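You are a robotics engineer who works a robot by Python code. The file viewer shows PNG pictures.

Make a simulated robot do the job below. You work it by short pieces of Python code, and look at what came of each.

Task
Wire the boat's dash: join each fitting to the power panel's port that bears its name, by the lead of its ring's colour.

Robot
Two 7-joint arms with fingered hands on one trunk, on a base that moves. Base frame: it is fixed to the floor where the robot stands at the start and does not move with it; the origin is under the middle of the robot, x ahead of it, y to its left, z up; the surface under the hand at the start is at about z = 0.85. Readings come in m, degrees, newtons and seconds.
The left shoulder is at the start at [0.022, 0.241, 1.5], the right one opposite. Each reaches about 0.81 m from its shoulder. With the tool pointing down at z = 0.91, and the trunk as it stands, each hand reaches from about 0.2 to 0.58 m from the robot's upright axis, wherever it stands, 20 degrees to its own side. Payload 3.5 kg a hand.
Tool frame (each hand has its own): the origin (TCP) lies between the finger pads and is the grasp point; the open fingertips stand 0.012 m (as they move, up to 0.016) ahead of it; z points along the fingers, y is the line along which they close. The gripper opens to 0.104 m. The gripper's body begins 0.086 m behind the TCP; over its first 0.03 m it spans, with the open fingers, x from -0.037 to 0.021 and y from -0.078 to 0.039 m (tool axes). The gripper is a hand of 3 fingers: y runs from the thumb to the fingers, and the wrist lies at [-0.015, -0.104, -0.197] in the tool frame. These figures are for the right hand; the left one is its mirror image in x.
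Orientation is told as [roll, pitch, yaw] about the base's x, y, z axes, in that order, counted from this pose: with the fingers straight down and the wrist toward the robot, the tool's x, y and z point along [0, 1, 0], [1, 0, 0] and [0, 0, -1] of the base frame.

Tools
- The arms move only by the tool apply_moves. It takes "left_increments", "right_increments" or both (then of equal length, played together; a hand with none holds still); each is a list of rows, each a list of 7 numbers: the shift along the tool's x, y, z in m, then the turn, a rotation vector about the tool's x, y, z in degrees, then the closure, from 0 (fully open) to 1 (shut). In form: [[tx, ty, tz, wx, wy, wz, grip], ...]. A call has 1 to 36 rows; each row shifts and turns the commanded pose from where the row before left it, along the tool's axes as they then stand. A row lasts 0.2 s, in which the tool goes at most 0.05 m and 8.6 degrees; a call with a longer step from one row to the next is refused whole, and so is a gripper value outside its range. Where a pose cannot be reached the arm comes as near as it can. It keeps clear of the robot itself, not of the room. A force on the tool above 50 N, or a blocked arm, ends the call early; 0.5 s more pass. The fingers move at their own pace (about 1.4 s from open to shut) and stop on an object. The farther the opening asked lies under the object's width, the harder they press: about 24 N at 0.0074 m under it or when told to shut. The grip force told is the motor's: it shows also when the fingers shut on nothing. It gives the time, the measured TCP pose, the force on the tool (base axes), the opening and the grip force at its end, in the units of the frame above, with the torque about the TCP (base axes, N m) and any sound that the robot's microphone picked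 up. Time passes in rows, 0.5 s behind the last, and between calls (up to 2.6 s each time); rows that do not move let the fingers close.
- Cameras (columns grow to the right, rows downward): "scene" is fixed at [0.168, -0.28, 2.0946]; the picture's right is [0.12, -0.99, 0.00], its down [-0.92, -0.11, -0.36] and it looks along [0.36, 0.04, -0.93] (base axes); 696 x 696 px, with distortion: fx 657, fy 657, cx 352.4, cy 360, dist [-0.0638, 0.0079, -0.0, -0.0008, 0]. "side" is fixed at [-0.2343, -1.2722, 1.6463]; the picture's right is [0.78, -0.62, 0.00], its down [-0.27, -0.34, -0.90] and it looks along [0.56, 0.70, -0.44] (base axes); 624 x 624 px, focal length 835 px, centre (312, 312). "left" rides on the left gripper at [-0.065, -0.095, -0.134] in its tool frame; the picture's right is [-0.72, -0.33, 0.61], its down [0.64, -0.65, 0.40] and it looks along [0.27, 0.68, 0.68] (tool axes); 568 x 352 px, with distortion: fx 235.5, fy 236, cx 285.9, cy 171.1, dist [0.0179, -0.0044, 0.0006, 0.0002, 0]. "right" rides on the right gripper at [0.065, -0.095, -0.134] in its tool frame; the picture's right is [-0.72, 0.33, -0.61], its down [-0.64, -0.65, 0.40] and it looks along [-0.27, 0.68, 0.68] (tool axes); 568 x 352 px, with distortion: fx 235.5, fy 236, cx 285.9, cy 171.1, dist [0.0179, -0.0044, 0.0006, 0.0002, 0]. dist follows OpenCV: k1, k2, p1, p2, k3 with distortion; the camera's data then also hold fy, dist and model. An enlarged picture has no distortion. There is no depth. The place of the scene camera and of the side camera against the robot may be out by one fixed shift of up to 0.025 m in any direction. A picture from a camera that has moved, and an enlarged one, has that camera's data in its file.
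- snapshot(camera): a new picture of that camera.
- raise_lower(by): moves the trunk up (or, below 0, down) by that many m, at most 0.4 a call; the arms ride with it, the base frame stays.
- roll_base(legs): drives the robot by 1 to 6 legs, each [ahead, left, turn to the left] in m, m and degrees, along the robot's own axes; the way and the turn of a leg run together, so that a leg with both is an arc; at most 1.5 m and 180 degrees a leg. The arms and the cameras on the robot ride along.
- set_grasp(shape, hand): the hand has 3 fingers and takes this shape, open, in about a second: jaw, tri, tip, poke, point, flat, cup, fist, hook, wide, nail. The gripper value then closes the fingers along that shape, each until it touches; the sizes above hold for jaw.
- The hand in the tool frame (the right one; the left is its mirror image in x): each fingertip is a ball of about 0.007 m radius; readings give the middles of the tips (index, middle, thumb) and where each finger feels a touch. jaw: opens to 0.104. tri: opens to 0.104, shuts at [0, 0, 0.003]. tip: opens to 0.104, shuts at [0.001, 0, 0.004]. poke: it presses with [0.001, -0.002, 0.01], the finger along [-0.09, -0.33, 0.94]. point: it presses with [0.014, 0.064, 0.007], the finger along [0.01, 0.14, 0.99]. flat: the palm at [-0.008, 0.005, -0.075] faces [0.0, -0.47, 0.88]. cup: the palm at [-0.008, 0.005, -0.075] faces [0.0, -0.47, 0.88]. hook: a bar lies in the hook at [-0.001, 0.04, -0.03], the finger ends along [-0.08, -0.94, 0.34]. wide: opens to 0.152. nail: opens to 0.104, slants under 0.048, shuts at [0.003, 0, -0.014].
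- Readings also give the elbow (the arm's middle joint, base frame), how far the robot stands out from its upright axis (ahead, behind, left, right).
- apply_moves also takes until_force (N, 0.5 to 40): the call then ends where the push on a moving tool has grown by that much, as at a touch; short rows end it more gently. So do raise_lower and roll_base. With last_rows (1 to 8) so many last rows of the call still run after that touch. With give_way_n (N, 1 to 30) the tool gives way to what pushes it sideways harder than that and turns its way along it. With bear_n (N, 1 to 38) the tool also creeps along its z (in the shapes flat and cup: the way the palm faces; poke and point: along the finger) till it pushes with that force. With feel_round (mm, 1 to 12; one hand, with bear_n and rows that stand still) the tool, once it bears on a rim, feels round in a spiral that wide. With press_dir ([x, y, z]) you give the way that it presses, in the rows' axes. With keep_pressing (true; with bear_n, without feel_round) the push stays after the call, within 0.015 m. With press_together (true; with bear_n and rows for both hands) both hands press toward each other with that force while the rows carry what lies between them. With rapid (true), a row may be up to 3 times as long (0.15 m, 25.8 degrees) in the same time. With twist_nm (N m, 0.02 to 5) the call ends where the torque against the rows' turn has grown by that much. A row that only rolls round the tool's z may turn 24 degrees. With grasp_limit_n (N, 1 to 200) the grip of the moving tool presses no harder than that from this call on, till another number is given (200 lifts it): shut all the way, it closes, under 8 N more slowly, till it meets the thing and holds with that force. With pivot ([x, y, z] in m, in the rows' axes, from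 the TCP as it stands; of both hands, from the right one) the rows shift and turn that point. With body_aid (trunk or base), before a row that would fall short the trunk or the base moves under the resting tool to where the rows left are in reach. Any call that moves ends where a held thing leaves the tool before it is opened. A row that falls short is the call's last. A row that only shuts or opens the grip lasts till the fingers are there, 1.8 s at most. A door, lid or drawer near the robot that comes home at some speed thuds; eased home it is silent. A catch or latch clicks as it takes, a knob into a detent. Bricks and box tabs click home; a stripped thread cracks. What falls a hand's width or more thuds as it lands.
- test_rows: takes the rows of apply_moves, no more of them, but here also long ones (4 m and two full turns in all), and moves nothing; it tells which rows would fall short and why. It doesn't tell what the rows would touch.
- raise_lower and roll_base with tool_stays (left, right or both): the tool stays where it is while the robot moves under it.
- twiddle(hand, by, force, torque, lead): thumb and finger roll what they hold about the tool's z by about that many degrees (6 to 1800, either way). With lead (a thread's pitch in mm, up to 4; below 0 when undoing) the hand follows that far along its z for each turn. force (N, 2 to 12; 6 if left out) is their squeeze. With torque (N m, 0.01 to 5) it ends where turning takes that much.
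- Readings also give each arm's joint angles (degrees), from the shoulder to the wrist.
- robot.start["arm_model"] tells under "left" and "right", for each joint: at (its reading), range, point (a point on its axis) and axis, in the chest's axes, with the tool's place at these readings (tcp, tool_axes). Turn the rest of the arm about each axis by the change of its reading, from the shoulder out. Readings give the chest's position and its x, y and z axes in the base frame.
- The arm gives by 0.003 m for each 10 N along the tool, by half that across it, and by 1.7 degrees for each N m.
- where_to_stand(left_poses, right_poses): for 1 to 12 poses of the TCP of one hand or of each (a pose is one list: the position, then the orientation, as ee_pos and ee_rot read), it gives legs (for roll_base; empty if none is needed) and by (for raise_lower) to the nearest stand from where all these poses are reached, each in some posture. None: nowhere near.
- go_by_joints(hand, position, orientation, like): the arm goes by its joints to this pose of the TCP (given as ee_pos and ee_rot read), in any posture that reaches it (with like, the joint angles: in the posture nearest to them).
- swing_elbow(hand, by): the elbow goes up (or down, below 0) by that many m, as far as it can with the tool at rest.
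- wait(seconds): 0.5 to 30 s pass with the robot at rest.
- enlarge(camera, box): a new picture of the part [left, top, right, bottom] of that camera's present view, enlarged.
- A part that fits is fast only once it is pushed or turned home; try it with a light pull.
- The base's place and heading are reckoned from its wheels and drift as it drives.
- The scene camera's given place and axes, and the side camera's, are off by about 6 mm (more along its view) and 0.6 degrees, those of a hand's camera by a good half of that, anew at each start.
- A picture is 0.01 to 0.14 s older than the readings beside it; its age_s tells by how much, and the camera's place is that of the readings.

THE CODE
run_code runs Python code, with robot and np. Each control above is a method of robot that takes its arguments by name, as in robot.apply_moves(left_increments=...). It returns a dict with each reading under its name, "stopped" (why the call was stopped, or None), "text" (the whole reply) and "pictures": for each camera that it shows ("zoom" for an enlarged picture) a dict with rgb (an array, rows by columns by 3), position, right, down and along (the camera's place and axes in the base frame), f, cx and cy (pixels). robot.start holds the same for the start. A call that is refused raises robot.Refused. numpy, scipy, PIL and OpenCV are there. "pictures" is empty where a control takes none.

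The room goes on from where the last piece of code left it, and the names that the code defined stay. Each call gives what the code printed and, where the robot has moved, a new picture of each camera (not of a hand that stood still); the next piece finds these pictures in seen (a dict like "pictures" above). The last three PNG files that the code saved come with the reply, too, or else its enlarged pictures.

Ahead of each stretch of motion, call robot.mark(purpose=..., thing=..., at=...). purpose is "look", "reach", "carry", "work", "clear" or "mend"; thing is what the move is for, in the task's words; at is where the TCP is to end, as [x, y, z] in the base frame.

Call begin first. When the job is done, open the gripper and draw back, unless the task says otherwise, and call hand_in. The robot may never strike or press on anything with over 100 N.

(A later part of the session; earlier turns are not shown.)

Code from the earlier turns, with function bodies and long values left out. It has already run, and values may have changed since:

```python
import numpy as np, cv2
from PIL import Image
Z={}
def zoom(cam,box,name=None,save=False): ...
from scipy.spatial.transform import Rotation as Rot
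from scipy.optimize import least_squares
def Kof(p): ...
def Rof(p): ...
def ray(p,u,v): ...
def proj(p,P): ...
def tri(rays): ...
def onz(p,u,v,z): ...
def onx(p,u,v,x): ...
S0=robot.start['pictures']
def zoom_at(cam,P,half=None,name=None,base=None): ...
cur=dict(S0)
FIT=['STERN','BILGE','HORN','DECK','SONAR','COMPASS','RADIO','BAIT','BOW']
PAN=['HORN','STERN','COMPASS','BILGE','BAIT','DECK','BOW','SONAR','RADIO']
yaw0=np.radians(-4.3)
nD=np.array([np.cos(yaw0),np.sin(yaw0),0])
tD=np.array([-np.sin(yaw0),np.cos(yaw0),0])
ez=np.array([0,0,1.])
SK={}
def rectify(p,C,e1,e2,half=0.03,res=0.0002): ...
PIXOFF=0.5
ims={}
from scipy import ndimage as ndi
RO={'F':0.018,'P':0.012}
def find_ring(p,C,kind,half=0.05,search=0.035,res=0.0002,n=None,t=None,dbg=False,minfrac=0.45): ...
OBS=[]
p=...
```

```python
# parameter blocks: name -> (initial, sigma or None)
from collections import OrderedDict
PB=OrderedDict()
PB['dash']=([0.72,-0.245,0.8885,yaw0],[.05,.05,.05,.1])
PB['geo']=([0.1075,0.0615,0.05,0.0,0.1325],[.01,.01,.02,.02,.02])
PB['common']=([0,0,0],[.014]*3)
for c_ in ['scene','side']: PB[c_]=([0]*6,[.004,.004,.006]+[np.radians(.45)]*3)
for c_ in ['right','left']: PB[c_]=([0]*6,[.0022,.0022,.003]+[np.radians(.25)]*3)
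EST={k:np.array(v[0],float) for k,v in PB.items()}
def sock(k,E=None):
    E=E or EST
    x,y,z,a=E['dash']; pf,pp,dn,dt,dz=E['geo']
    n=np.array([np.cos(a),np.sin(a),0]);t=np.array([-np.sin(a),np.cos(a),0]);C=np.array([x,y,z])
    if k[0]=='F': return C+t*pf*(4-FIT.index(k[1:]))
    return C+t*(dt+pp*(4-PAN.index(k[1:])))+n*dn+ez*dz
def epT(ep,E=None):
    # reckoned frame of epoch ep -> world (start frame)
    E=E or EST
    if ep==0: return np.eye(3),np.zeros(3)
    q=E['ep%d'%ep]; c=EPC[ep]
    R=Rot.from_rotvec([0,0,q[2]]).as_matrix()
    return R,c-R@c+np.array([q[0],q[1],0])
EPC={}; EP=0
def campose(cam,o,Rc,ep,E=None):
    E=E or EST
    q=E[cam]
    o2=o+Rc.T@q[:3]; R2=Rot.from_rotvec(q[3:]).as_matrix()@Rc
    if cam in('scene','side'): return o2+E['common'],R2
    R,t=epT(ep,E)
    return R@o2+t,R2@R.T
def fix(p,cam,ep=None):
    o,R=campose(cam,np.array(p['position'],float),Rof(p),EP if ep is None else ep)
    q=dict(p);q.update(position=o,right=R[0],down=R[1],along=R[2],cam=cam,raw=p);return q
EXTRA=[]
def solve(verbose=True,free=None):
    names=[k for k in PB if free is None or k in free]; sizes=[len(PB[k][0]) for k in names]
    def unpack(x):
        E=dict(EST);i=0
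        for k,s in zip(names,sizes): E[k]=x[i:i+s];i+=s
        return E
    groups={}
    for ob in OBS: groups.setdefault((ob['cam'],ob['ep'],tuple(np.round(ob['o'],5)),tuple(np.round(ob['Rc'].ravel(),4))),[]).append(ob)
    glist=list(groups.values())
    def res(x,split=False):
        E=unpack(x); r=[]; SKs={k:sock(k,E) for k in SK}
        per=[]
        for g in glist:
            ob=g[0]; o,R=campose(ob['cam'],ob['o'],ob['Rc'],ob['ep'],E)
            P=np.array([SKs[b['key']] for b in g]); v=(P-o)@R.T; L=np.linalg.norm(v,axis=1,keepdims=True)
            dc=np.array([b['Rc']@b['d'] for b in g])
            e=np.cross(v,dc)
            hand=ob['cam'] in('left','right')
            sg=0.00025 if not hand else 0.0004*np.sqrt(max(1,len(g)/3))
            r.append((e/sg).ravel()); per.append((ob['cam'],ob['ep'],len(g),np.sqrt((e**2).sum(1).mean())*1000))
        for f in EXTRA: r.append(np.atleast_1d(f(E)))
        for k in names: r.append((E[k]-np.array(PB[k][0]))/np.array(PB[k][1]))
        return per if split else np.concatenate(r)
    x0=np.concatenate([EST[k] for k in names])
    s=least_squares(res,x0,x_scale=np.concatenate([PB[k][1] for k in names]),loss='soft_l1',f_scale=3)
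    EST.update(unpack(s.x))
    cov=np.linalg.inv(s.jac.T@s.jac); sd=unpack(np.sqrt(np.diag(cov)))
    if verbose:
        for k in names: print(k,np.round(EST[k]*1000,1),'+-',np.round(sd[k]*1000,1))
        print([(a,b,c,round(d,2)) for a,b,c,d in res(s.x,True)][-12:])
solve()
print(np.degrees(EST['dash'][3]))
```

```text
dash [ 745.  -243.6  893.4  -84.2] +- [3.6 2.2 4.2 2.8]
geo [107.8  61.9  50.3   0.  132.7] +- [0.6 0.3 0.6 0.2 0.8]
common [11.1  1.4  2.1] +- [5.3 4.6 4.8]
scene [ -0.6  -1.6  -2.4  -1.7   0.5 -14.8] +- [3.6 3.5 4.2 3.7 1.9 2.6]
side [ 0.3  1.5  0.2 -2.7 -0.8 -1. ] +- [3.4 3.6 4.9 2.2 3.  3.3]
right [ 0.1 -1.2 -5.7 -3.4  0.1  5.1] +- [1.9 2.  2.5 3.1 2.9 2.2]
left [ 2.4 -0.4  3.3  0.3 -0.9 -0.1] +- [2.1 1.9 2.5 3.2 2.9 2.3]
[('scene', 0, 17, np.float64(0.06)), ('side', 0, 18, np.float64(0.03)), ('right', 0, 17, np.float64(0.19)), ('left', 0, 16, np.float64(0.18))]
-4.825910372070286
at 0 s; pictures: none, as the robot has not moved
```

```python
from scipy.optimize import minimize
def upd_dash():
    global nD,tD
    a=EST['dash'][3]; nD=np.array([np.cos(a),np.sin(a),0]); tD=np.array([-np.sin(a),np.cos(a),0])
    for k in SK: SK[k]=sock(k)
upd_dash()
def fproj(p,P):
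    c=(P-p['position'])@np.array([p['right'],p['down'],p['along']]).T
    return np.stack([c[...,0]/c[...,2]*p['f']+p['cx'],c[...,1]/c[...,2]*p['f']+p['cy']],-1)
PARTS=dict(body=[(-.015,.007),(-.014,.008),(.014,.008),(.015,.007)],pin=[(.015,.003),(.023,.003),(.025,.0018)],boot=[(-.025,.003),(-.015,.0042)])
TH=np.linspace(0,2*np.pi,32,endpoint=False)
def axis_of(yaw,pit): return np.array([np.cos(yaw)*np.cos(pit),np.sin(yaw)*np.cos(pit),np.sin(pit)])
def hulls(p,C,a):
    e1=np.cross(a,[0.01,0.02,1]);e1/=np.linalg.norm(e1);e2=np.cross(a,e1)
    ring=np.outer(np.cos(TH),e1)+np.outer(np.sin(TH),e2); H={}
    for k,pr in PARTS.items():
        P=np.vstack([C+a*s+ring*r for s,r in pr]); uv=fproj(p,P).astype(np.float32)
        H[k]=cv2.convexHull(uv)[:,0,:].astype(float)
    return H
def inside(h,pts,m=0):
    e=np.roll(h,-1,0)-h; L=np.linalg.norm(e,axis=1)+1e-9; n=np.stack([e[:,1],-e[:,0]],1)/L[:,None]
    if ((h.mean(0)-h[0])@n[0])>0: n=-n
    return (((pts[:,None,:]-h[None])*n[None]).sum(-1)).max(1)<m
def samples(p,C,a):
    H=hulls(p,C,a); out=[];nn=[];ww=[]
    front=(p['position']-C)@a>0
    for k,N in (('body',72),('pin',24),('boot',24)):
        h=H[k]; e=np.roll(h,-1,0)-h; L=np.linalg.norm(e,axis=1)+1e-9; cs=np.r_[0,np.cumsum(L)]
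        s=(np.arange(N)+.5)/N*cs[-1]; i=np.searchsorted(cs,s)-1
        pts=h[i]+e[i]*((s-cs[i])/L[i])[:,None]; n=np.stack([e[i,1],-e[i,0]],1)/L[i,None]
        n*=np.sign(((pts-h.mean(0))*n).sum(1))[:,None]
        keep=np.ones(N,bool)
        if k=='body': keep=~inside(H['pin' if front else 'boot'],pts,-1)
        elif (k=='pin')!=front: keep=~inside(H['body'],pts,1)
        out.append(pts);nn.append(n);ww.append(keep*1.0)
    return np.vstack(out),np.vstack(nn),np.concatenate(ww)
def prep(p,sig):
    im=cv2.cvtColor(p['rgb'],cv2.COLOR_RGB2LAB).astype(np.float32); im[...,1:]*=1.8
    im=cv2.GaussianBlur(im,(0,0),sig)
    return np.dstack([cv2.Sobel(im,-1,1,0,ksize=1)/2,cv2.Sobel(im,-1,0,1,ksize=1)/2])*sig*2.5
def edge_score(p,G,C,a,mask=None):
    pts,n,w=samples(p,C,a)
    x=pts[:,0]-PIXOFF;y=pts[:,1]-PIXOFF; Hh,W=G.shape[:2]
    ok=(x>1)&(y>1)&(x<W-2)&(y<Hh-2); x=np.clip(x,0,W-1.001);y=np.clip(y,0,Hh-1.001)
    x0=x.astype(int);y0=y.astype(int);fx=(x-x0)[:,None];fy=(y-y0)[:,None]
    g=G[y0,x0]*(1-fx)*(1-fy)+G[y0,x0+1]*fx*(1-fy)+G[y0+1,x0]*(1-fx)*fy+G[y0+1,x0+1]*fx*fy
    gn=np.linalg.norm(g[:,:3]*n[:,:1]+g[:,3:]*n[:,1:],axis=1); gt=np.linalg.norm(-g[:,:3]*n[:,1:]+g[:,3:]*n[:,:1],axis=1)
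    v=np.maximum(gn-gt,0)
    return (w*ok*v/(v+50)).sum()/100
def fit_plug(views,q0,free=(0,1,2,3,4),sigs=(.0012,.0005,.00025),tf=None,prior=None):
    q=np.array(q0,float); free=list(free); sc=np.array([.001,.001,.001,.04,.04])
    tf=tf or (lambda q:(q[:3],axis_of(q[3],q[4])))
    for sg in sigs:
        C,a=tf(q); Gs=[prep(p,max(.8,sg*p['f']/((C-p['position'])@p['along']))) for p in views]
        def f(x):
            qq=q.copy();qq[free]+=x*sc[free]; C,a=tf(qq)
            return -sum(edge_score(p,G,C,a) for p,G in zip(views,Gs))+(prior(qq) if prior else 0)
        st=sg/.001*1.2
        s=minimize(f,np.zeros(len(free)),method='Nelder-Mead',options=dict(initial_simplex=np.vstack([np.zeros(len(free)),np.eye(len(free))*st]),xatol=.02,fatol=1e-4,maxfev=400))
        q[free]+=s.x*sc[free]
    return q,-s.fun/len(views)
def overlay(p,C,a,size=220,half=0.036,col=(0,255,255),pts=()):
    c=fproj(p,C); r=half*p['f']/((C-p['position'])@p['along']); k=size/(2*r)
    M=np.array([[k,0,size/2-k*(c[0]-PIXOFF)],[0,k,size/2-k*(c[1]-PIXOFF)]])
    im=cv2.warpAffine(p['rgb'],M,(size,size),flags=cv2.INTER_CUBIC)
    if a is not None:
        s,n,w=samples(p,C,a)
        for u in s[w>0]:
            v=(u-c)*k+size/2; cv2.circle(im,(int(v[0]*16),int(v[1]*16)),10,col,-1,cv2.LINE_AA,4)
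    for P in pts:
        v=(fproj(p,np.array(P))-c)*k+size/2; cv2.drawMarker(im,(int(round(v[0])),int(round(v[1]))),(255,0,255),cv2.MARKER_CROSS,9,1)
    return im
def mosaic(L,ncol,name='m.png'):
    L=list(L)
    while len(L)%ncol: L.append(np.zeros_like(L[0]))
    Image.fromarray(np.vstack([np.hstack(L[i:i+ncol]) for i in range(0,len(L),ncol)])).save(name)
def zfix(cam,P,half=None):
    return fix(zoom_at(cam,P,half,base=fix(cur[cam],cam)),cam)
# boot end / pin tip picked in earlier enlargements
picks={
'white1':('s_l',(79,397),(51,437)),'white2':('s_l',(120,411),(92,455)),
'yellow1':('s_l',(343,265),(394,267)),'yellow2':('s_l',(338,306),(388,308)),
'purple1':('s_l',(485,283),(519,249)),'purple2':('s_l',(517,311),(552,278)),
'grey1':('s_l',(596,289),(626,252)),'grey2':('s_l',(631,316),(662,280)),
'orange1':('s_r',(112,234),(59,236)),'orange2':('s_r',(96,279),(43,282)),
'brown1':('s_r',(112,406),(64,433)),'brown2':('s_r',(137,450),(91,479)),
'blue1':('s_r',(397,202),(451,208)),'blue2':('s_r',(396,248),(450,253)),
'green1':('s_r',(544,226),(525,179)),'green2':('s_r',(586,223),(575,174)),
'red1':('s_r',(327,450),(282,479)),'red2':('s_r',(364,488),(322,519))}
PL={};L=[]
for k,(im,b_,t_) in picks.items():
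    p=fix(Z[im],'scene'); B=onz(p,*b_,0.861);T=onz(p,*t_,0.861)
    C=(B+T)/2; d=T-B; q0=[*C,np.arctan2(d[1],d[0]),0]
    vs=[zfix('scene',C),zfix('side',C)]
    q,s=fit_plug(vs,q0,free=(0,1,2,3))
    PL[k]=q; print(k,q[:3],round(np.degrees(q[3]),1),round(s,2),round(np.linalg.norm(d),4))
    L+=[overlay(v,q[:3],axis_of(*q[3:])) for v in vs]
mosaic(L,6)
```

```text
white1 [0.4662 0.2618 0.86  ] 158.3 0.34 0.0438
white2 [0.4545 0.2201 0.8598] 159.8 0.32 0.0469
yellow1 [0.6468 0.0062 0.8591] -85.6 0.3 0.05
yellow2 [0.603  0.0032 0.8593] -85.3 0.32 0.0484
purple1 [ 0.66   -0.1241  0.8587] -35.5 0.27 0.048
purple2 [ 0.6356 -0.1607  0.859 ] -36.6 0.28 0.0476
grey1 [ 0.6678 -0.2302  0.858 ] -34.5 0.2 0.0485
grey2 [ 0.6429 -0.2665  0.8588] -34.6 0.23 0.0479
orange1 [ 0.5626 -0.3015  0.8594] 100.2 0.29 0.0475
orange2 [ 0.5192 -0.2907  0.8597] 98.3 0.3 0.0469
brown1 [ 0.3986 -0.316   0.8601] 127.5 0.2 0.0473
brown2 [ 0.3631 -0.3413  0.8589] 129.1 0.22 0.0462
blue1 [ 0.6258 -0.6002  0.8569] -92.0 0.28 0.0483
blue2 [ 0.5817 -0.5999  0.8571] -91.7 0.29 0.0477
green1 [ 0.6353 -0.6992  0.8588] 20.8 0.24 0.0459
green2 [ 0.6443 -0.7407  0.858 ] 11.6 0.27 0.0466
red1 [ 0.3832 -0.5031  0.8614] 132.7 0.21 0.0464
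red2 [ 0.3549 -0.5349  0.8594] 137.4 0.26 0.0449
at 0 s; pictures: m.png
```

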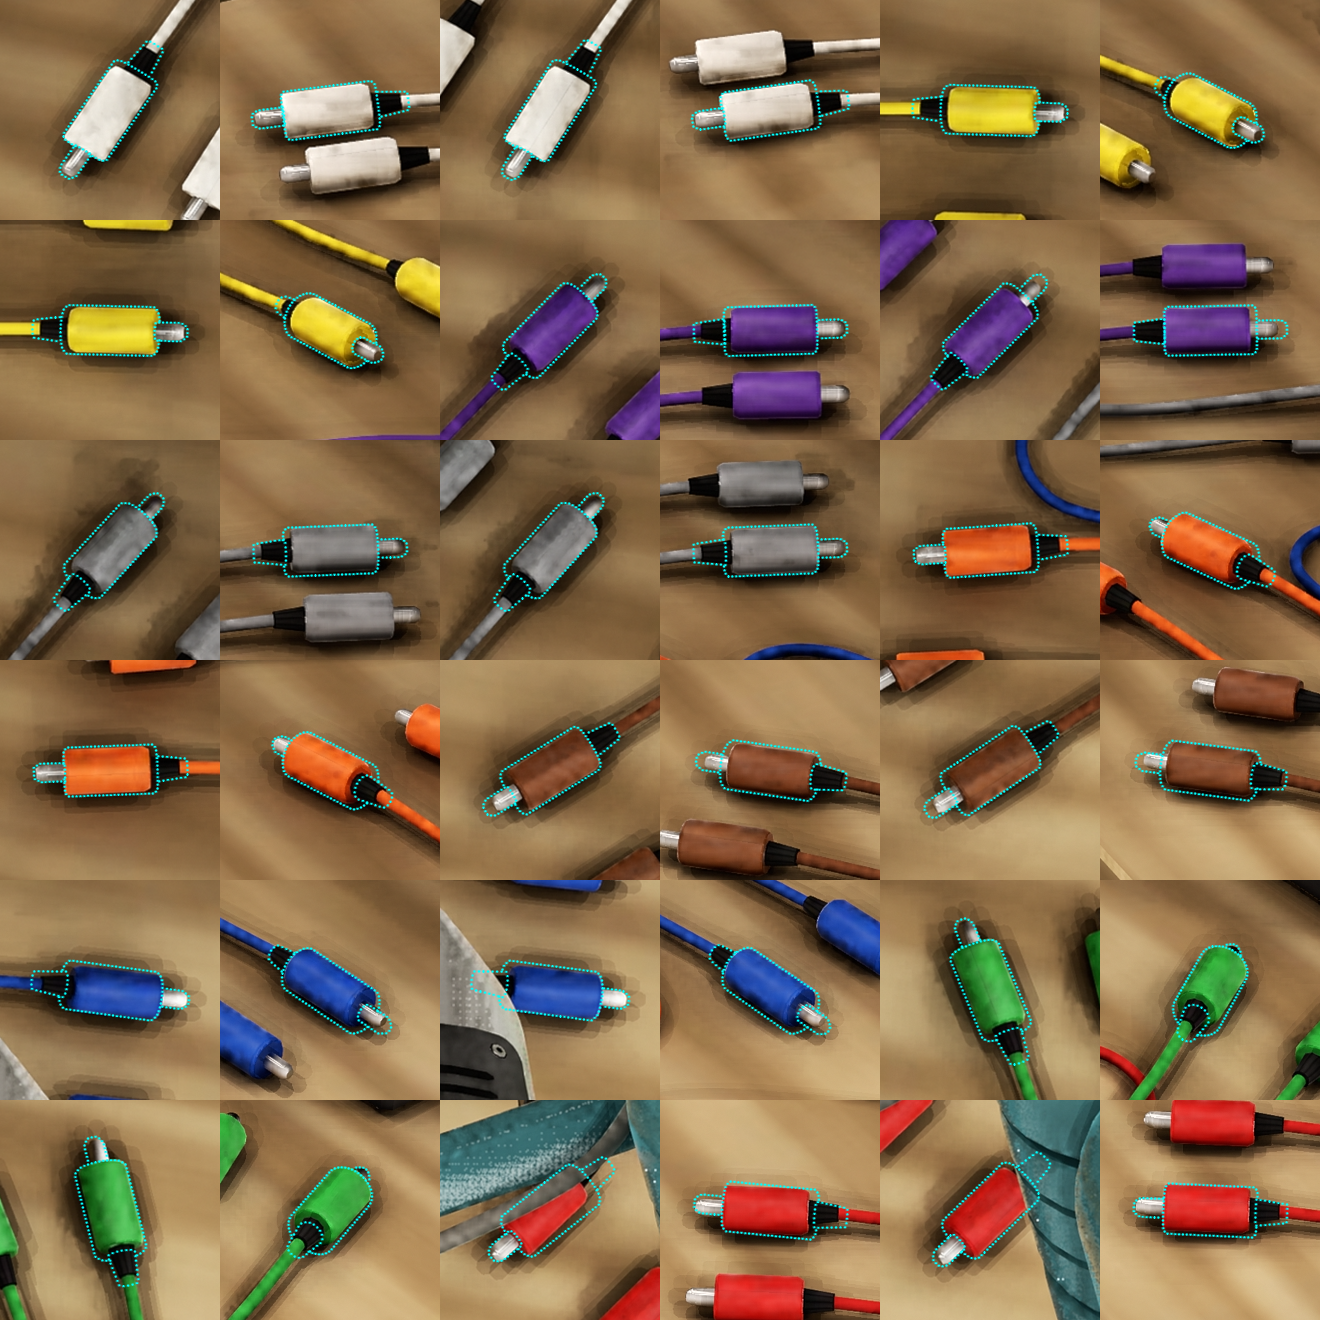

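```python
def setdims(L,R,pl,pr,bl,br):
    h=L/2
    PARTS.update(body=[(-h,R-.0009),(-h+.0009,R),(h-.0009,R),(h,R-.0009)],pin=[(h,pr),(h+pl-.0016,pr),(h+pl,pr*.6)],boot=[(-h-bl,br*.72),(-h,br)])
V={k:[zfix('scene',PL[k][:3]),zfix('side',PL[k][:3])] for k in PL}
dm=np.array([.028,.0075,.009,.0028,.0098,.004])
good=['yellow1','yellow2','white1','orange1','orange2','purple2','green2']
for it in range(2):
    setdims(*dm)
    for k in good: PL[k],s=fit_plug(V[k],PL[k],free=(0,1,2,3))
    Gs={k:[prep(p,.9) for p in V[k]] for k in good}
    def f(x):
        setdims(*(dm+x*.001)); return -sum(edge_score(p,G,PL[k][:3],axis_of(*PL[k][3:])) for k in good for p,G in zip(V[k],Gs[k]))
    s=minimize(f,np.zeros(6),method='Nelder-Mead',options=dict(initial_simplex=np.vstack([np.zeros(6),np.eye(6)*.3]),maxfev=150,xatol=.02))
    dm=dm+s.x*.001; print(dm*1000,s.fun/14)
setdims(*dm)
L=[]
for k in PL:
    q0=PL[k].copy(); q0[2]=0.8595
    q,s=fit_plug(V[k],q0,free=(0,1,2,3)); PL[k]=q; print(k,q[:3],round(np.degrees(q[3]),1),round(s,2))
    L+=[overlay(v,q[:3],axis_of(*q[3:])) for v in V[k]]
mosaic(L,6)
```

```text
[27.8367  7.4734  9.1493  2.592   9.6634  3.9401] -0.532565368440285
[27.8493  7.4725  9.1323  2.5648  9.658   3.9078] -0.533666723694887
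white1 [0.4653 0.2623 0.86  ] 158.7 0.6
white2 [0.4535 0.2204 0.8599] 160.3 0.61
yellow1 [0.6468 0.005  0.8591] -86.1 0.55
yellow2 [0.6031 0.002  0.8594] -85.5 0.57
purple1 [ 0.6609 -0.1248  0.8591] -36.8 0.45
purple2 [ 0.6346 -0.1601  0.8592] -36.6 0.47
grey1 [ 0.6681 -0.2314  0.8591] -34.2 0.37
grey2 [ 0.6435 -0.2676  0.8591] -34.3 0.37
orange1 [ 0.5624 -0.3002  0.8596] 101.2 0.49
orange2 [ 0.519  -0.2893  0.8599] 98.8 0.5
brown1 [ 0.3992 -0.317   0.8598] 127.7 0.35
brown2 [ 0.3633 -0.3424  0.8602] 128.5 0.36
blue1 [ 0.6245 -0.6009  0.8593] -90.3 0.45
blue2 [ 0.5805 -0.6005  0.8595] -90.3 0.44
green1 [ 0.6364 -0.6985  0.8593] 19.1 0.46
green2 [ 0.6452 -0.7406  0.8592] 11.2 0.47
red1 [ 0.3831 -0.5006  0.8599] 139.3 0.42
red2 [ 0.3542 -0.5339  0.8601] 139.4 0.45
at 0 s; pictures: m.png
```

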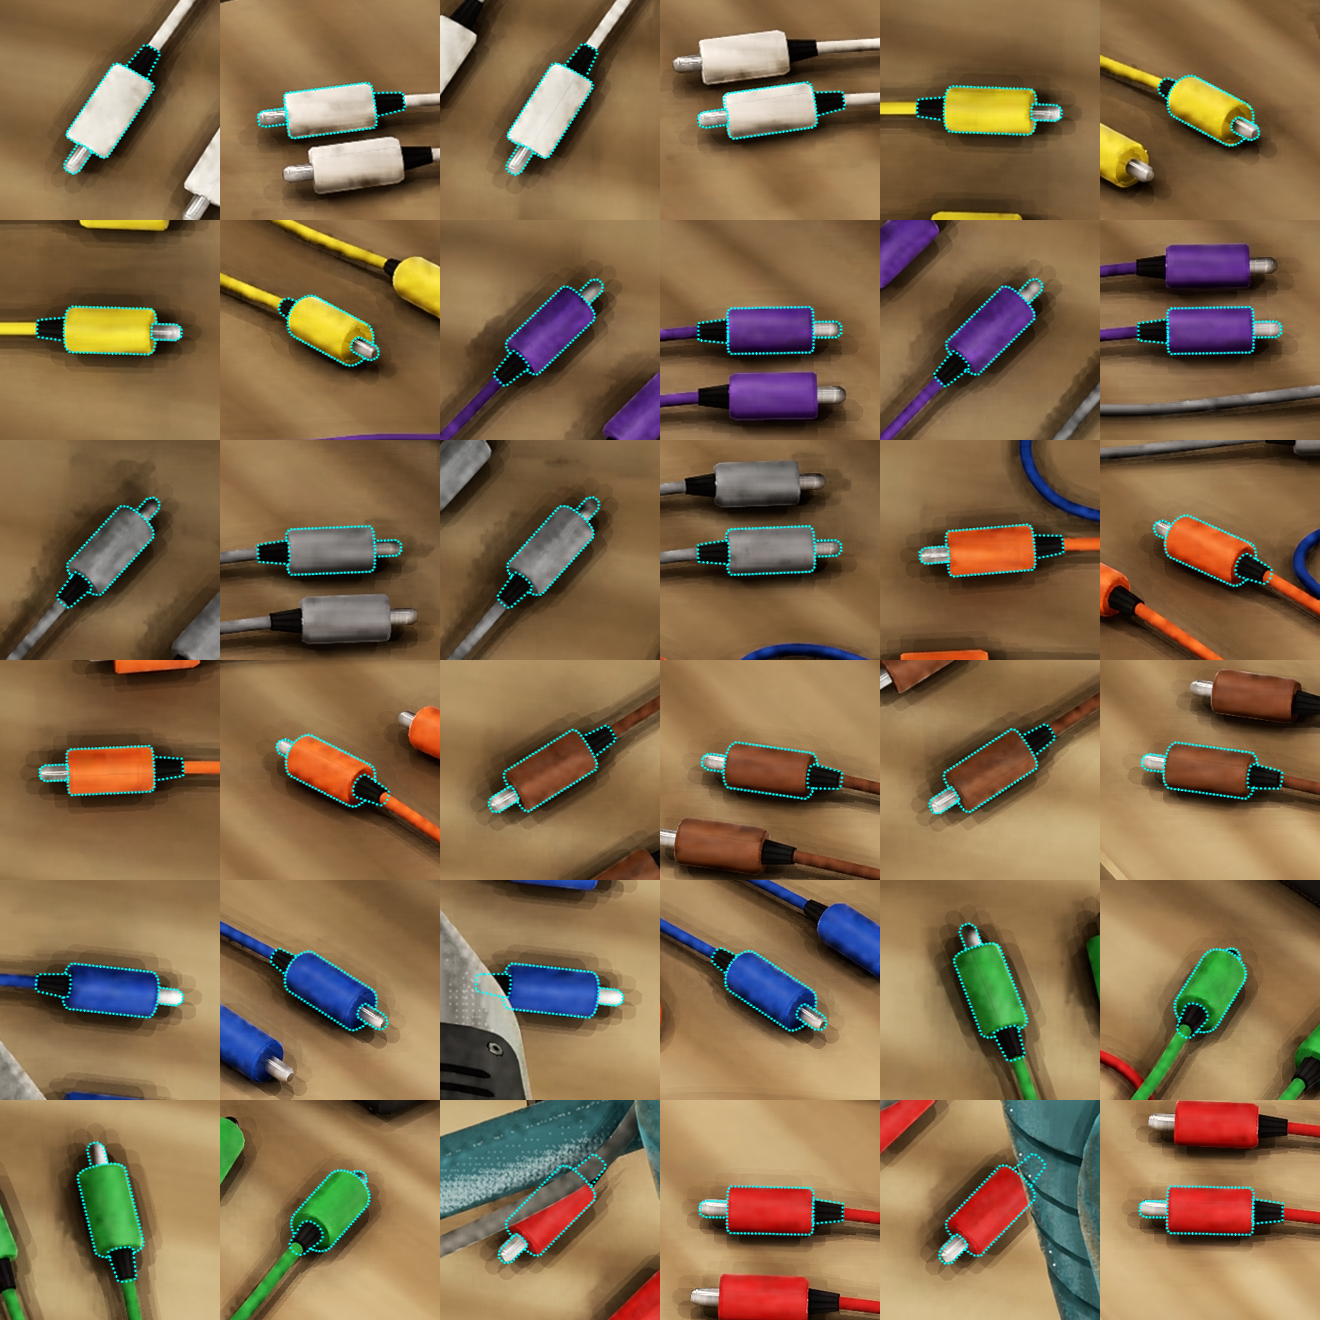

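```python
ZT=0.852
def ortho(cam='scene',x=(0.28,0.86),y=(-0.90,0.44),res=0.001,z=None,tiles=None,name='o.png',grid=True):
    z=ZT+.003 if z is None else z
    xs=np.arange(x[1],x[0],-res); ys=np.arange(y[1],y[0],-res)
    X,Y=np.meshgrid(xs,ys,indexing='ij'); P=np.stack([X,Y,np.full_like(X,z)],-1)
    out=np.zeros(X.shape+(3,),np.uint8)
    tiles=tiles or ([[20,230,300,510],[230,270,510,550],[410,310,690,590]] if cam=='scene' else [[40,220,380,560],[250,280,594,624]])
    for b in tiles:
        p=fix(zoom(cam,b),cam); uv=(fproj(p,P)-PIXOFF).astype(np.float32); H,W=p['rgb'].shape[:2]
        ok=(uv[...,0]>1)&(uv[...,0]<W-2)&(uv[...,1]>1)&(uv[...,1]<H-2)
        out[ok]=cv2.remap(p['rgb'],uv[...,0],uv[...,1],cv2.INTER_LINEAR)[ok]
    if grid:
        for gx in np.arange(np.ceil(x[0]*10),x[1]*10)/10:
            r=int(round((x[1]-gx)/res)); cv2.putText(out,'%.1f'%gx,(2,r+4),0,.45,(0,255,255),1,cv2.LINE_AA)
            for gy in np.arange(np.ceil(y[0]*10),y[1]*10)/10:
                cv2.drawMarker(out,(int(round((y[1]-gy)/res)),r),(0,255,255),cv2.MARKER_CROSS,5,1)
        for gy in np.arange(np.ceil(y[0]*10),y[1]*10)/10:
            cv2.putText(out,'%.1f'%gy,(int(round((y[1]-gy)/res))-14,out.shape[0]-5),0,.45,(0,255,255),1,cv2.LINE_AA)
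    Image.fromarray(out).save(name); return out
o=ortho()
sc=fix(S0['scene'],'scene'); sd=fix(S0['side'],'side')
print('table corners',onz(sc,31,464,ZT),onz(sc,648,586,ZT),onz(sd,57,308,ZT))
print('legs feet',onz(sd,130,603,0),onz(sd,95,560,0),onz(sd,30,447,0))
print('base rim',[onz(sc,u,v,0.3) for u,v in[(250,584),(330,650),(190,603)]])
def onplane(p,u,v,C,n):
    o,d=ray(p,u,v); return o+d*((C-o)@n)/(d@n)
pb=fix(Z['side_b'],'side')
def dl(P,k): d=P-SK[k]; return np.round([d@nD,d@tD,d[2]],4)
print('box top/bottom',dl(onplane(pb,368,428,SK['FBOW'],nD),'FBOW'),dl(onplane(pb,470,607,SK['FBOW'],nD),'FBOW'))
print('panel top/bottom',dl(onplane(pb,348,66,SK['PRADIO'],nD),'PRADIO'),dl(onplane(pb,324,240,SK['PRADIO'],nD),'PRADIO'))
pa=fix(Z['side_a'],'side'); pc=fix(Z['scene_c'],'scene'); pr=fix(Z['s_pr'],'scene')
P,e=tri([ray(pa,207,327),ray(pc,221,426)]);print('horn mouth',dl(P,'FHORN'),e)
P,e=tri([ray(pb,206,299),ray(pr,303,395)]);print('radio knob',dl(P,'FRADIO'),e)
P,e=tri([ray(sd,266,152),ray(sc,97,166)]);print('board top',dl(P,'PHORN'),e)
P,e=tri([ray(sd,268,221),ray(sc,155,236)]);print('stern light',dl(P,'FSTERN'),P,e)
for k in SK: print(k,SK[k])
```

```text
table corners [0.38   0.3835 0.852 ] [ 0.2821 -0.8029  0.852 ] [0.3829 0.3897 0.852 ]
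legs feet [0.4364 0.32   0.    ] [ 0.4361  0.5279 -0.    ] [0.5068 1.1758 0.    ]
base rim [array([0.2246, 0.007 , 0.3   ]), array([ 0.0884, -0.2206,  0.3   ]), array([0.1593, 0.155 , 0.3   ])]
box top/bottom [-0.      0.043   0.0392] [-0.     -0.0464 -0.0345]
panel top/bottom [-0.     -0.0498  0.0953] [ 0.     -0.0468 -0.0242]
horn mouth [ 0.0045 -0.0001  0.0637] [0.0008708049726970529, 0.0008708049726973209]
radio knob [ 0.0016 -0.0298  0.0582] [0.00038820620501474036, 0.00038820620501486277]
board top [0.0338 0.2693 0.1222] [0.000716100565056146, 0.0007161005650565712]
stern light [ 0.034  -0.0015  0.1238] [0.815  0.1818 1.0172] [2.649922062334536e-05, 2.649922062343077e-05]
FSTERN [0.7812 0.1862 0.8934]
FBILGE [0.7722 0.0787 0.8934]
FHORN [ 0.7631 -0.0287  0.8934]
FDECK [ 0.754  -0.1362  0.8934]
FSONAR [ 0.745  -0.2436  0.8934]
FCOMPASS [ 0.7359 -0.3511  0.8934]
FRADIO [ 0.7268 -0.4585  0.8934]
FBAIT [ 0.7177 -0.566   0.8934]
FBOW [ 0.7087 -0.6734  0.8934]
PHORN [ 0.8159 -0.0011  1.026 ]
PSTERN [ 0.8107 -0.0628  1.026 ]
PCOMPASS [ 0.8055 -0.1245  1.026 ]
PBILGE [ 0.8003 -0.1862  1.026 ]
PBAIT [ 0.7951 -0.2479  1.026 ]
PDECK [ 0.7899 -0.3096  1.026 ]
PBOW [ 0.7847 -0.3712  1.026 ]
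PSONAR [ 0.7795 -0.4329  1.026 ]
PRADIO [ 0.7743 -0.4946  1.026 ]
at 0 s; pictures: o.png
```

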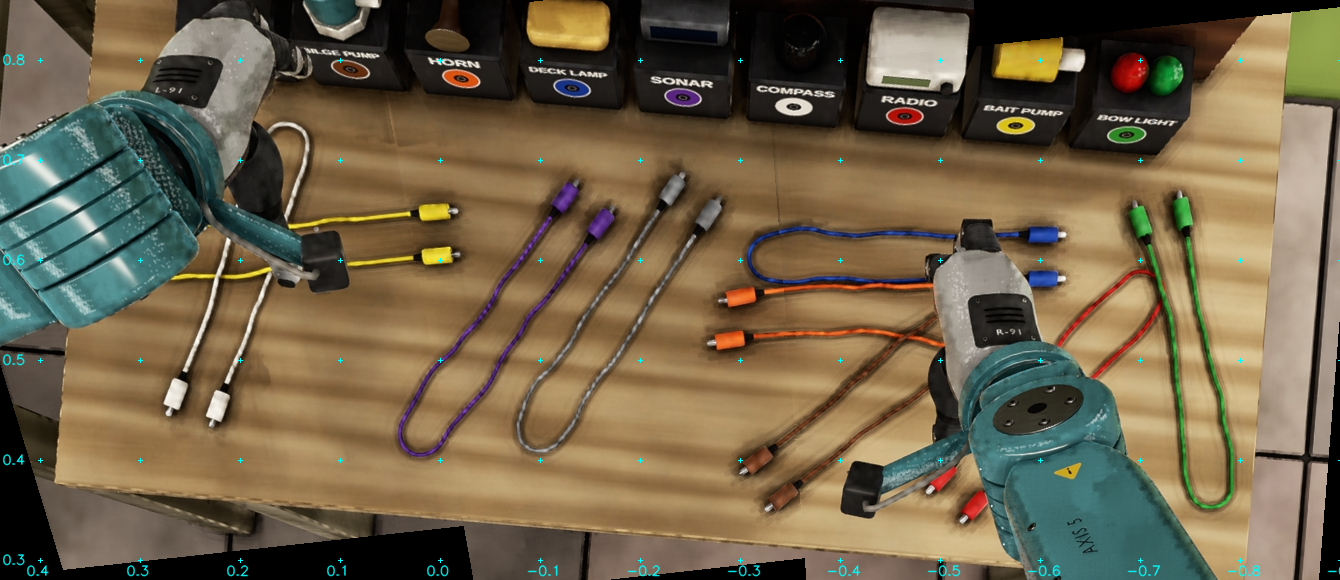

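```python
zoom('side',[150,270,254,350]);zoom('side',[320,395,440,510]);zoom('side',[0,380,244,624])
```

```text
at 0 s; pictures: 164_zoom.png, 165_zoom.png, 166_zoom.png
```

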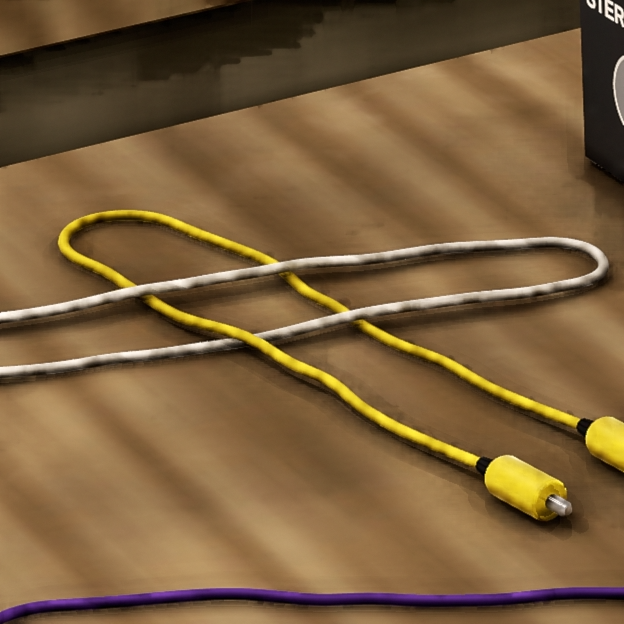

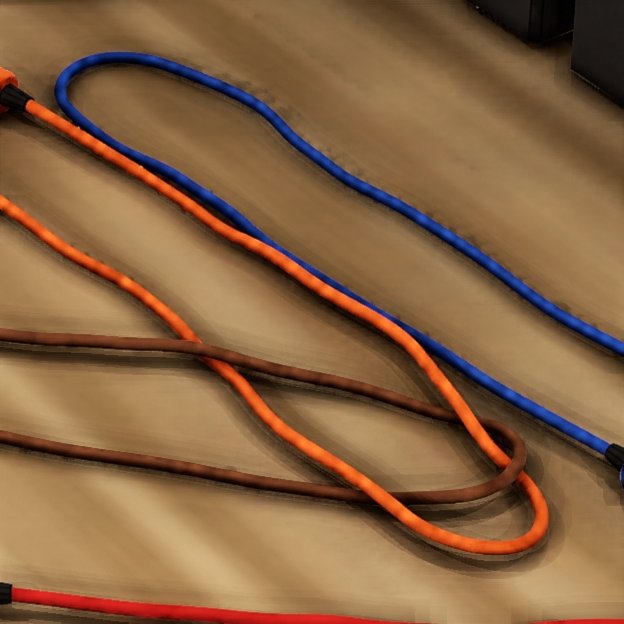

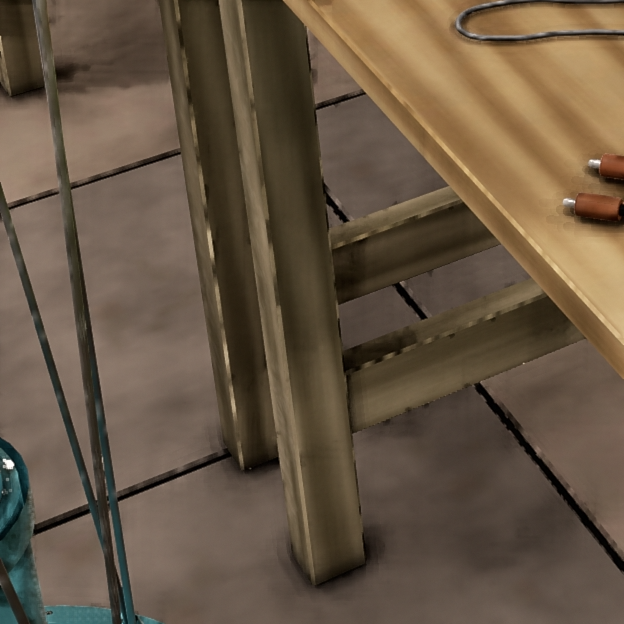

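```python
AM=robot.start['arm_model']
R0=np.array([[0,1,0],[1,0,0],[0,0,-1.]]).T
def rot2R(e): return Rot.from_euler('xyz',e,degrees=True).as_matrix()@R0
def R2rot(R): return Rot.from_matrix(R@R0.T).as_euler('xyz',degrees=True)
def rodr(a,t):
    K=np.array([[0,-a[2],a[1]],[a[2],0,-a[0]],[-a[1],a[0],0]]);return np.eye(3)+np.sin(t)*K+(1-np.cos(t))*K@K
ARM={h:dict(at=np.array(AM[h]['at']),pt=np.array(AM[h]['point']),ax=np.array(AM[h]['axis'])/np.linalg.norm(AM[h]['axis'],axis=1)[:,None],rg=np.array(AM[h]['range']),tcp=np.array(AM[h]['tcp']),R=np.array(AM[h]['tool_axes']).T) for h in AM}
def fk(h,q):
    m=ARM[h];R=np.eye(3);t=np.zeros(3);pts=[];axs=[]
    for i in range(7):
        pts.append(R@m['pt'][i]+t);axs.append(R@m['ax'][i])
        Ri=rodr(m['ax'][i],np.radians(q[i]-m['at'][i])); t=t+R@(m['pt'][i]-Ri@m['pt'][i]); R=R@Ri
    return R@m['tcp']+t,R@m['R'],np.array(pts),np.array(axs)
def ik(h,P,R,q0,iters=60,center=True):
    m=ARM[h];q=np.array(q0,float);lo,hi=m['rg'].T;mid=(lo+hi)/2;hw=(hi-lo)/2
    for it in range(iters):
        p,r,pts,axs=fk(h,q); e=np.r_[P-p,0.3*Rot.from_matrix(R@r.T).as_rotvec()]
        J=np.vstack([np.cross(axs,p-pts).T,0.3*axs.T])
        Ji=J.T@np.linalg.inv(J@J.T+1e-4*np.eye(6)); dq=Ji@e
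        if center and it<iters-8: dq+=(np.eye(7)-Ji@J)@(-0.3*((q-mid)/hw)**5)
        dq*=min(1,0.3/ (np.abs(dq).max()+1e-9)); q=np.clip(q+np.degrees(dq),lo+.5,hi-.5)
    return q,np.linalg.norm(e),min((q-lo).min(),(hi-q).min())
def graspR(h,phi,tilt,mode='A'):
    f=np.array([np.cos(phi),np.sin(phi),0]);t=np.radians(tilt)
    z=np.sin(t)*f-np.cos(t)*ez; fw=np.cos(t)*f+np.sin(t)*ez
    x=-fw if (h=='right')==(mode=='A') else fw
    return np.stack([x,np.cross(z,x),z],1)
for h in ARM:
    p,r,pts,axs=fk(h,ARM[h]['at']); print(h,np.linalg.norm(pts[3]-pts[1]),np.linalg.norm(pts[5]-pts[3]),r.T@(pts[5]-p),r.T@(pts[6]-p))
rng=np.random.default_rng(0)
def best_ik(h,P,R,base,dz,seeds=3):
    Pc=P-np.array([base[0],base[1],1.5+dz]); Rz=Rot.from_rotvec([0,0,np.radians(base[2])]).as_matrix()
    out=[]
    for s in [[30,30,0,60,0,0,0],[40,40,-30,80,60,30,60],[40,40,-30,80,-60,-30,-60],[30,60,-30,70,90,30,-90]][:seeds]:
        q,e,m=ik(h,Rz.T@Pc,Rz.T@R,s,40)
        out.append((e>0.002,-m,e,q))
    out.sort(key=lambda a:(a[0],a[1] if not a[0] else a[2])); return out[0][3],out[0][2],-out[0][1]
yawD=EST['dash'][3]
for dz in [-0.1,-0.2,-0.3]:
  for tilt in [20,35]:
    s=''
    for k in ['FHORN','FDECK','FSONAR','FCOMPASS','FRADIO','FBAIT','FBOW','PHORN','PBAIT','PRADIO']:
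        q,e,m=best_ik('right',SK[k]-nD*.014,graspR('right',yawD,tilt),(0.08,-0.25,-4.8),dz)
        s+=' %s:%s'%(k,'%d'%m if e<.002 else 'x%d'%(e*1000))
    print(dz,tilt,s)
```

```text
left 0.3029869634159199 0.27997196288200005 [ 0.015  -0.1044 -0.1973] [ 0.015  -0.0713 -0.1533]
right 0.30293700665319845 0.2798615729249016 [-0.0151 -0.1045 -0.1972] [-0.0151 -0.0714 -0.1533]
-0.1 20  FHORN:x262 FDECK:x177 FSONAR:x122 FCOMPASS:x78 FRADIO:x72 FBAIT:x83 FBOW:x104 PHORN:x237 PBAIT:x104 PRADIO:x67
-0.1 35  FHORN:x188 FDECK:x118 FSONAR:x114 FCOMPASS:x51 FRADIO:x44 FBAIT:x57 FBOW:x74 PHORN:x276 PBAIT:x73 PRADIO:x31
-0.2 20  FHORN:x202 FDECK:x128 FSONAR:x67 FCOMPASS:x38 FRADIO:x30 FBAIT:x43 FBOW:x71 PHORN:x222 PBAIT:x77 PRADIO:x49
-0.2 35  FHORN:x179 FDECK:x123 FSONAR:x28 FCOMPASS:9 FRADIO:24 FBAIT:x10 FBOW:x39 PHORN:x234 PBAIT:x43 PRADIO:x7
-0.3 20  FHORN:x200 FDECK:x90 FSONAR:x39 FCOMPASS:x12 FRADIO:x3 FBAIT:x17 FBOW:x47 PHORN:x194 PBAIT:x72 PRADIO:x43
-0.3 35  FHORN:x206 FDECK:x78 FSONAR:14 FCOMPASS:36 FRADIO:50 FBAIT:42 FBOW:x10 PHORN:x240 PBAIT:x32 PRADIO:21
at 0 s; pictures: none, as the robot has not moved
```

```python
def pose6(P,R): return [float(x) for x in list(P)+list(R2rot(R))]
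for tilt in [20,35,45]:
    for ks in [['FSONAR'],['FSONAR','PSONAR'],['FDECK','FBAIT'],['FBOW','PBOW'],['FSONAR','FBOW','PBAIT']]:
        r=robot.where_to_stand(right_poses=[pose6(SK[k]-nD*.014,graspR('right',yawD,tilt)) for k in ks])
        print(tilt,ks,r['text'].replace('\n',' | '))
```

```text
20 ['FSONAR'] legs: [[0.15, -0.075, 0.0]] | by: -0.3
20 ['FSONAR', 'PSONAR'] legs: [[0.225, -0.15, 0.0]] | by: -0.2
20 ['FDECK', 'FBAIT'] legs: [[0.225, -0.225, 0.0], [0.0, 0.0, 15.0]] | by: -0.2
20 ['FBOW', 'PBOW'] legs: [[0.225, -0.225, 0.0]] | by: -0.3
20 ['FSONAR', 'FBOW', 'PBAIT'] legs: [[0.225, -0.225, 0.0]] | by: -0.3
35 ['FSONAR'] legs: [[0.075, 0.0, 0.0]] | by: -0.4
35 ['FSONAR', 'PSONAR'] legs: [[0.225, -0.075, 0.0]] | by: -0.2
35 ['FDECK', 'FBAIT'] legs: [[0.15, -0.15, 0.0], [0.0, 0.0, 15.0]] | by: -0.3
35 ['FBOW', 'PBOW'] legs: [[0.225, -0.225, 0.0]] | by: -0.3
35 ['FSONAR', 'FBOW', 'PBAIT'] legs: [[0.15, -0.225, 0.0], [0.0, 0.0, 15.0]] | by: -0.3
45 ['FSONAR'] legs: [] | by: -0.5
45 ['FSONAR', 'PSONAR'] legs: [[0.15, -0.075, 0.0]] | by: -0.3
45 ['FDECK', 'FBAIT'] legs: [[0.225, -0.075, 0.0]] | by: -0.3
45 ['FBOW', 'PBOW'] legs: [[0.225, -0.225, 0.0]] | by: -0.3
45 ['FSONAR', 'FBOW', 'PBAIT'] legs: [[0.15, -0.225, 0.0]] | by: -0.3
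at 0 s; pictures: scene, side
```

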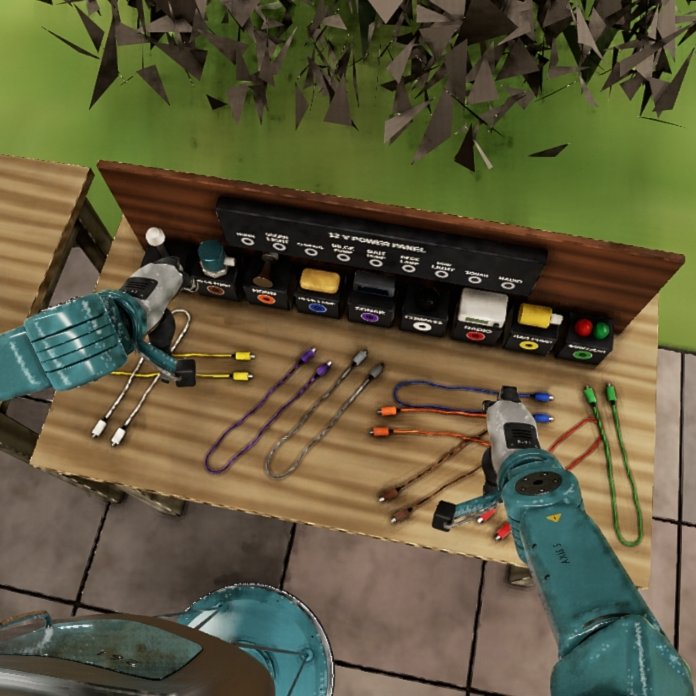

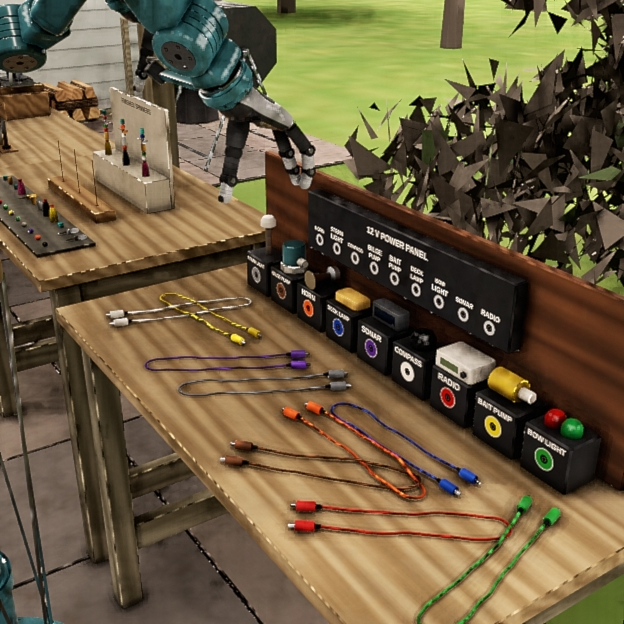

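```python
ST={}
def upd(r,show=True):
    ST.update({k:v for k,v in r.items() if k not in('pictures','text')})
    for c,p in r.get('pictures',{}).items():
        if c!='zoom': cur[c]=p
    if show: print(r['text'])
    return r
upd(robot.start,False)
robot.mark(purpose='reach',thing='purple lead',at=[0.635,-0.160,0.86])
upd(robot.raise_lower(by=-0.3),False)
upd(robot.set_grasp(shape='tip',hand='right'))
```

```text
time: 5.2
left_ee_pos: [0.4756, -0.0312, 1.0914]
left_ee_rot: [0.0, 0.0, 0.1]
left_wrist_force: [0.1, -0.1, -0.5]
left_torque: [0.02, -0.03, 0.0]
left_opening: 0.1034
left_grip_force: 0.0
left_shape: jaw
left_fingertips: [[-0.0062, 0.0583, 0.003], [0.011, 0.0596, 0.0041], [0.0002, -0.0597, 0.0018]]
left_joint angles: [87.5, 3.4, -63.0, 102.7, 43.9, -115.1, 76.7]
left_elbow: [0.3628, 0.2347, 1.1628]
right_ee_pos: [0.3824, -0.4174, 1.023]
right_ee_rot: [0.0, 0.0, 0.0]
right_wrist_force: [0.6, 0.7, -0.3]
right_torque: [0.0, 0.02, 0.01]
right_opening: 0.098
right_grip_force: 0.1
right_shape: tip
right_fingertips: [[0.0007, 0.0586, 0.0023], [-0.009, -0.0041, -0.0434], [0.0006, -0.0588, 0.0013]]
right_joint angles: [6.6, 142.9, -33.5, 132.4, 45.8, -4.7, 86.1]
right_elbow: [0.0953, -0.4356, 1.4295]
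trunk travel left (down, up): [-0.294, 0.46]
robot x, y, heading: [0.0011, 0.0006, -0.1]
stands out: [0.551, 0.24, 0.306, 0.508]
chest position: [0.0485, 0.0007, 1.2032]
chest axes: [[0.9915, 0.0, -0.1298], [0.0, 1.0, 0.0], [0.1298, 0.0, 0.9915]]
at 6 s; pictures: scene, right, left, side
```

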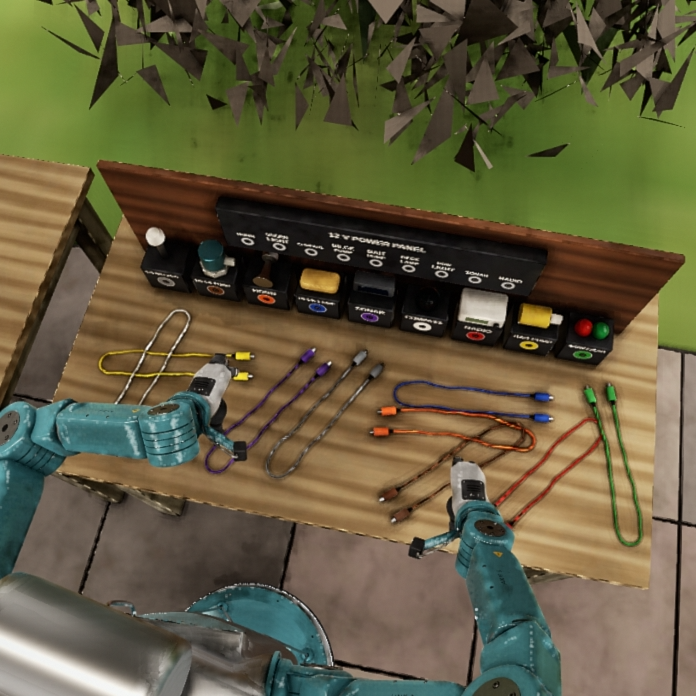

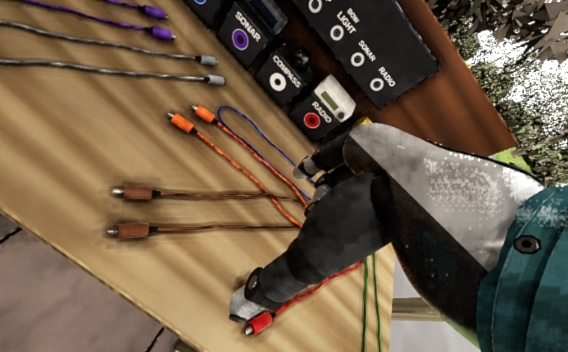

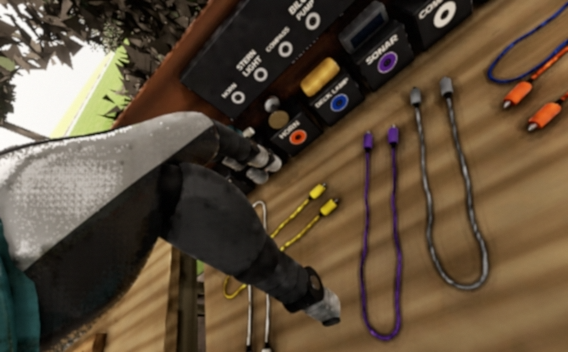

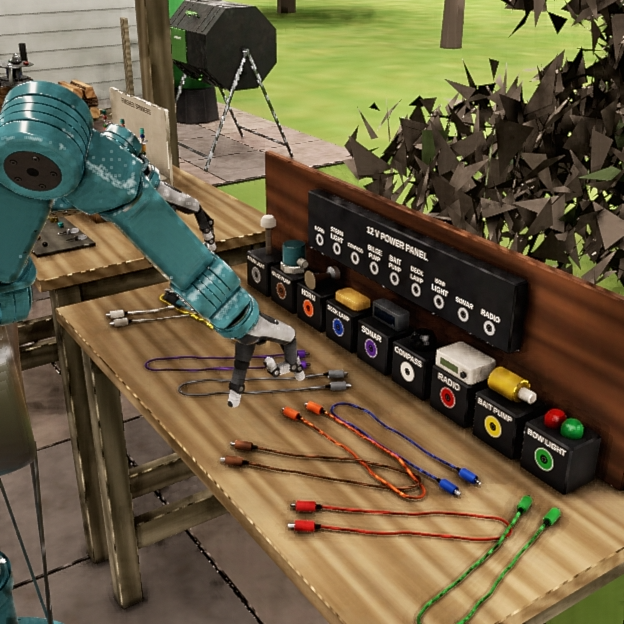

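```python
USED=set()
def observe(cam,keys=None,search=0.006,maxd=0.62,minl=0.7,show=False):
    base=fix(cur[cam],cam); n=0; L=[]; out={}
    for k in (keys or SK):
        if keys is None and k in USED: continue
        v=SK[k]-base['position']; dist=np.linalg.norm(v); dz=v@base['along']
        if dz<0.25*dist or (cam in('left','right') and dist>maxd) or v@nD<0.2*dist: continue
        u,w=proj(base,SK[k]); H,W=base['rgb'].shape[:2]
        m=0.016*base['f']/dz
        if not(m<u<W-m and m<w<H-m): continue
        hw=max(W/12,(0.026+search)*base['f']/dz*W/H*dist/dz)
        hw=min(hw,W/2-1)
        p=fix(zoom_at(cam,SK[k],hw,base=base),cam)
        r=find_ring(p,SK[k],k[0],half=0.026+search,search=search)
        if r and r['inl']>minl and abs(r['R']/RO[k[0]]-1)<0.06:
            raw=p['raw']; d=r['P']-p['position']; d/=np.linalg.norm(d); dc=Rof(p)@d; Rc=Rof(raw)
            OBS.append(dict(cam=cam,key=k,o=np.array(raw['position'],float),d=Rc.T@dc,Rc=Rc,ep=EP if cam in('left','right') else 0,R=r['R'],t=ST['time']))
            dP=r['P']-SK[k]; out[k]=(round(dP@tD*1000,1),round(dP[2]*1000,1),round(r['R']*1000,2))
    print(cam,{k:tuple(float(a) for a in v) for k,v in out.items()})
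    return out
def blank(): Image.new('RGB',(8,8)).save('b.png')
for c in seen: cur[c]=seen[c]
observe('right',search=.015);observe('left',search=.015);observe('scene',['FSTERN'])
solve();upd_dash()
sd=fix(cur['side'],'side');sc=fix(cur['scene'],'scene')
for uv in[(36,450),(20,360),(10,580),(50,620)]: print([onplane(sd,*uv,np.array([0,y,0]),np.array([0,1.,0])) for y in(-0.08,0)])
print(onz(sc,120,602,1.0),onz(sc,170,612,1.0))
zoom('side',[0,300,200,624])
```

```text
right {'FSONAR': (1.3, 0.7, 18.06), 'FCOMPASS': (1.5, 0.5, 18.07), 'FRADIO': (1.9, 0.2, 18.01), 'PBOW': (1.1, 0.1, 12.07), 'PSONAR': (1.2, -0.2, 12.07), 'PRADIO': (1.3, -0.4, 12.06)}
left {'FHORN': (2.1, 0.1, 18.13), 'FDECK': (2.8, 0.4, 18.09), 'FSONAR': (3.4, 0.7, 18.07), 'FCOMPASS': (4.3, 1.0, 18.12), 'PHORN': (2.2, -0.8, 12.1), 'PSTERN': (2.6, -0.8, 12.11), 'PCOMPASS': (2.9, -0.6, 12.08), 'PBILGE': (3.3, -0.5, 12.07)}
scene {'FSTERN': (0.1, -0.1, 18.17)}
dash [ 748.7 -240.   894.   -87.1] +- [2.5 2.  2.1 2.7]
geo [108.1  62.   49.9  -0.4 133.1] +- [0.2 0.1 0.5 0.2 0.4]
common [9.4 4.4 2.3] +- [5.  3.8 4.6]
scene [ -0.3  -1.4  -2.9  -5.7   0.7 -17. ] +- [3.2 3.3 4.  3.4 1.6 2.5]
side [ 0.   1.4  1.3 -3.9 -3.3 -1. ] +- [3.3 3.3 3.9 1.9 2.8 3. ]
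right [-0.9 -1.9 -5.5 -7.6 -0.7  2.5] +- [1.7 1.9 2.4 2.6 1.9 1.9]
left [ 3.3 -1.2  1.8 -0.3  7.9 -1.9] +- [1.9 1.8 2.3 2.3 1.8 2. ]
[('scene', 0, 18, np.float64(0.13)), ('side', 0, 18, np.float64(0.04)), ('right', 0, 17, np.float64(0.44)), ('left', 0, 16, np.float64(0.53)), ('right', 0, 4, np.float64(0.48)), ('right', 0, 2, np.float64(0.27)), ('left', 0, 6, np.float64(0.46)), ('left', 0, 2, np.float64(0.09))]
[array([ 0.1427, -0.08  ,  0.8384]), array([0.1674, 0.    , 0.784 ])]
[array([ 0.1418, -0.08  ,  1.0096]), array([0.1665, 0.    , 0.9667])]
[array([ 0.0614, -0.08  ,  0.603 ]), array([0.0806, 0.    , 0.5327])]
[array([ 0.1157, -0.08  ,  0.4746]), array([0.1386, 0.    , 0.3956])]
[0.1578 0.1035 1.    ] [0.1527 0.0204 1.    ]
at 19 s; pictures: 203_zoom.png, 204_zoom.png, 205_zoom.png
```

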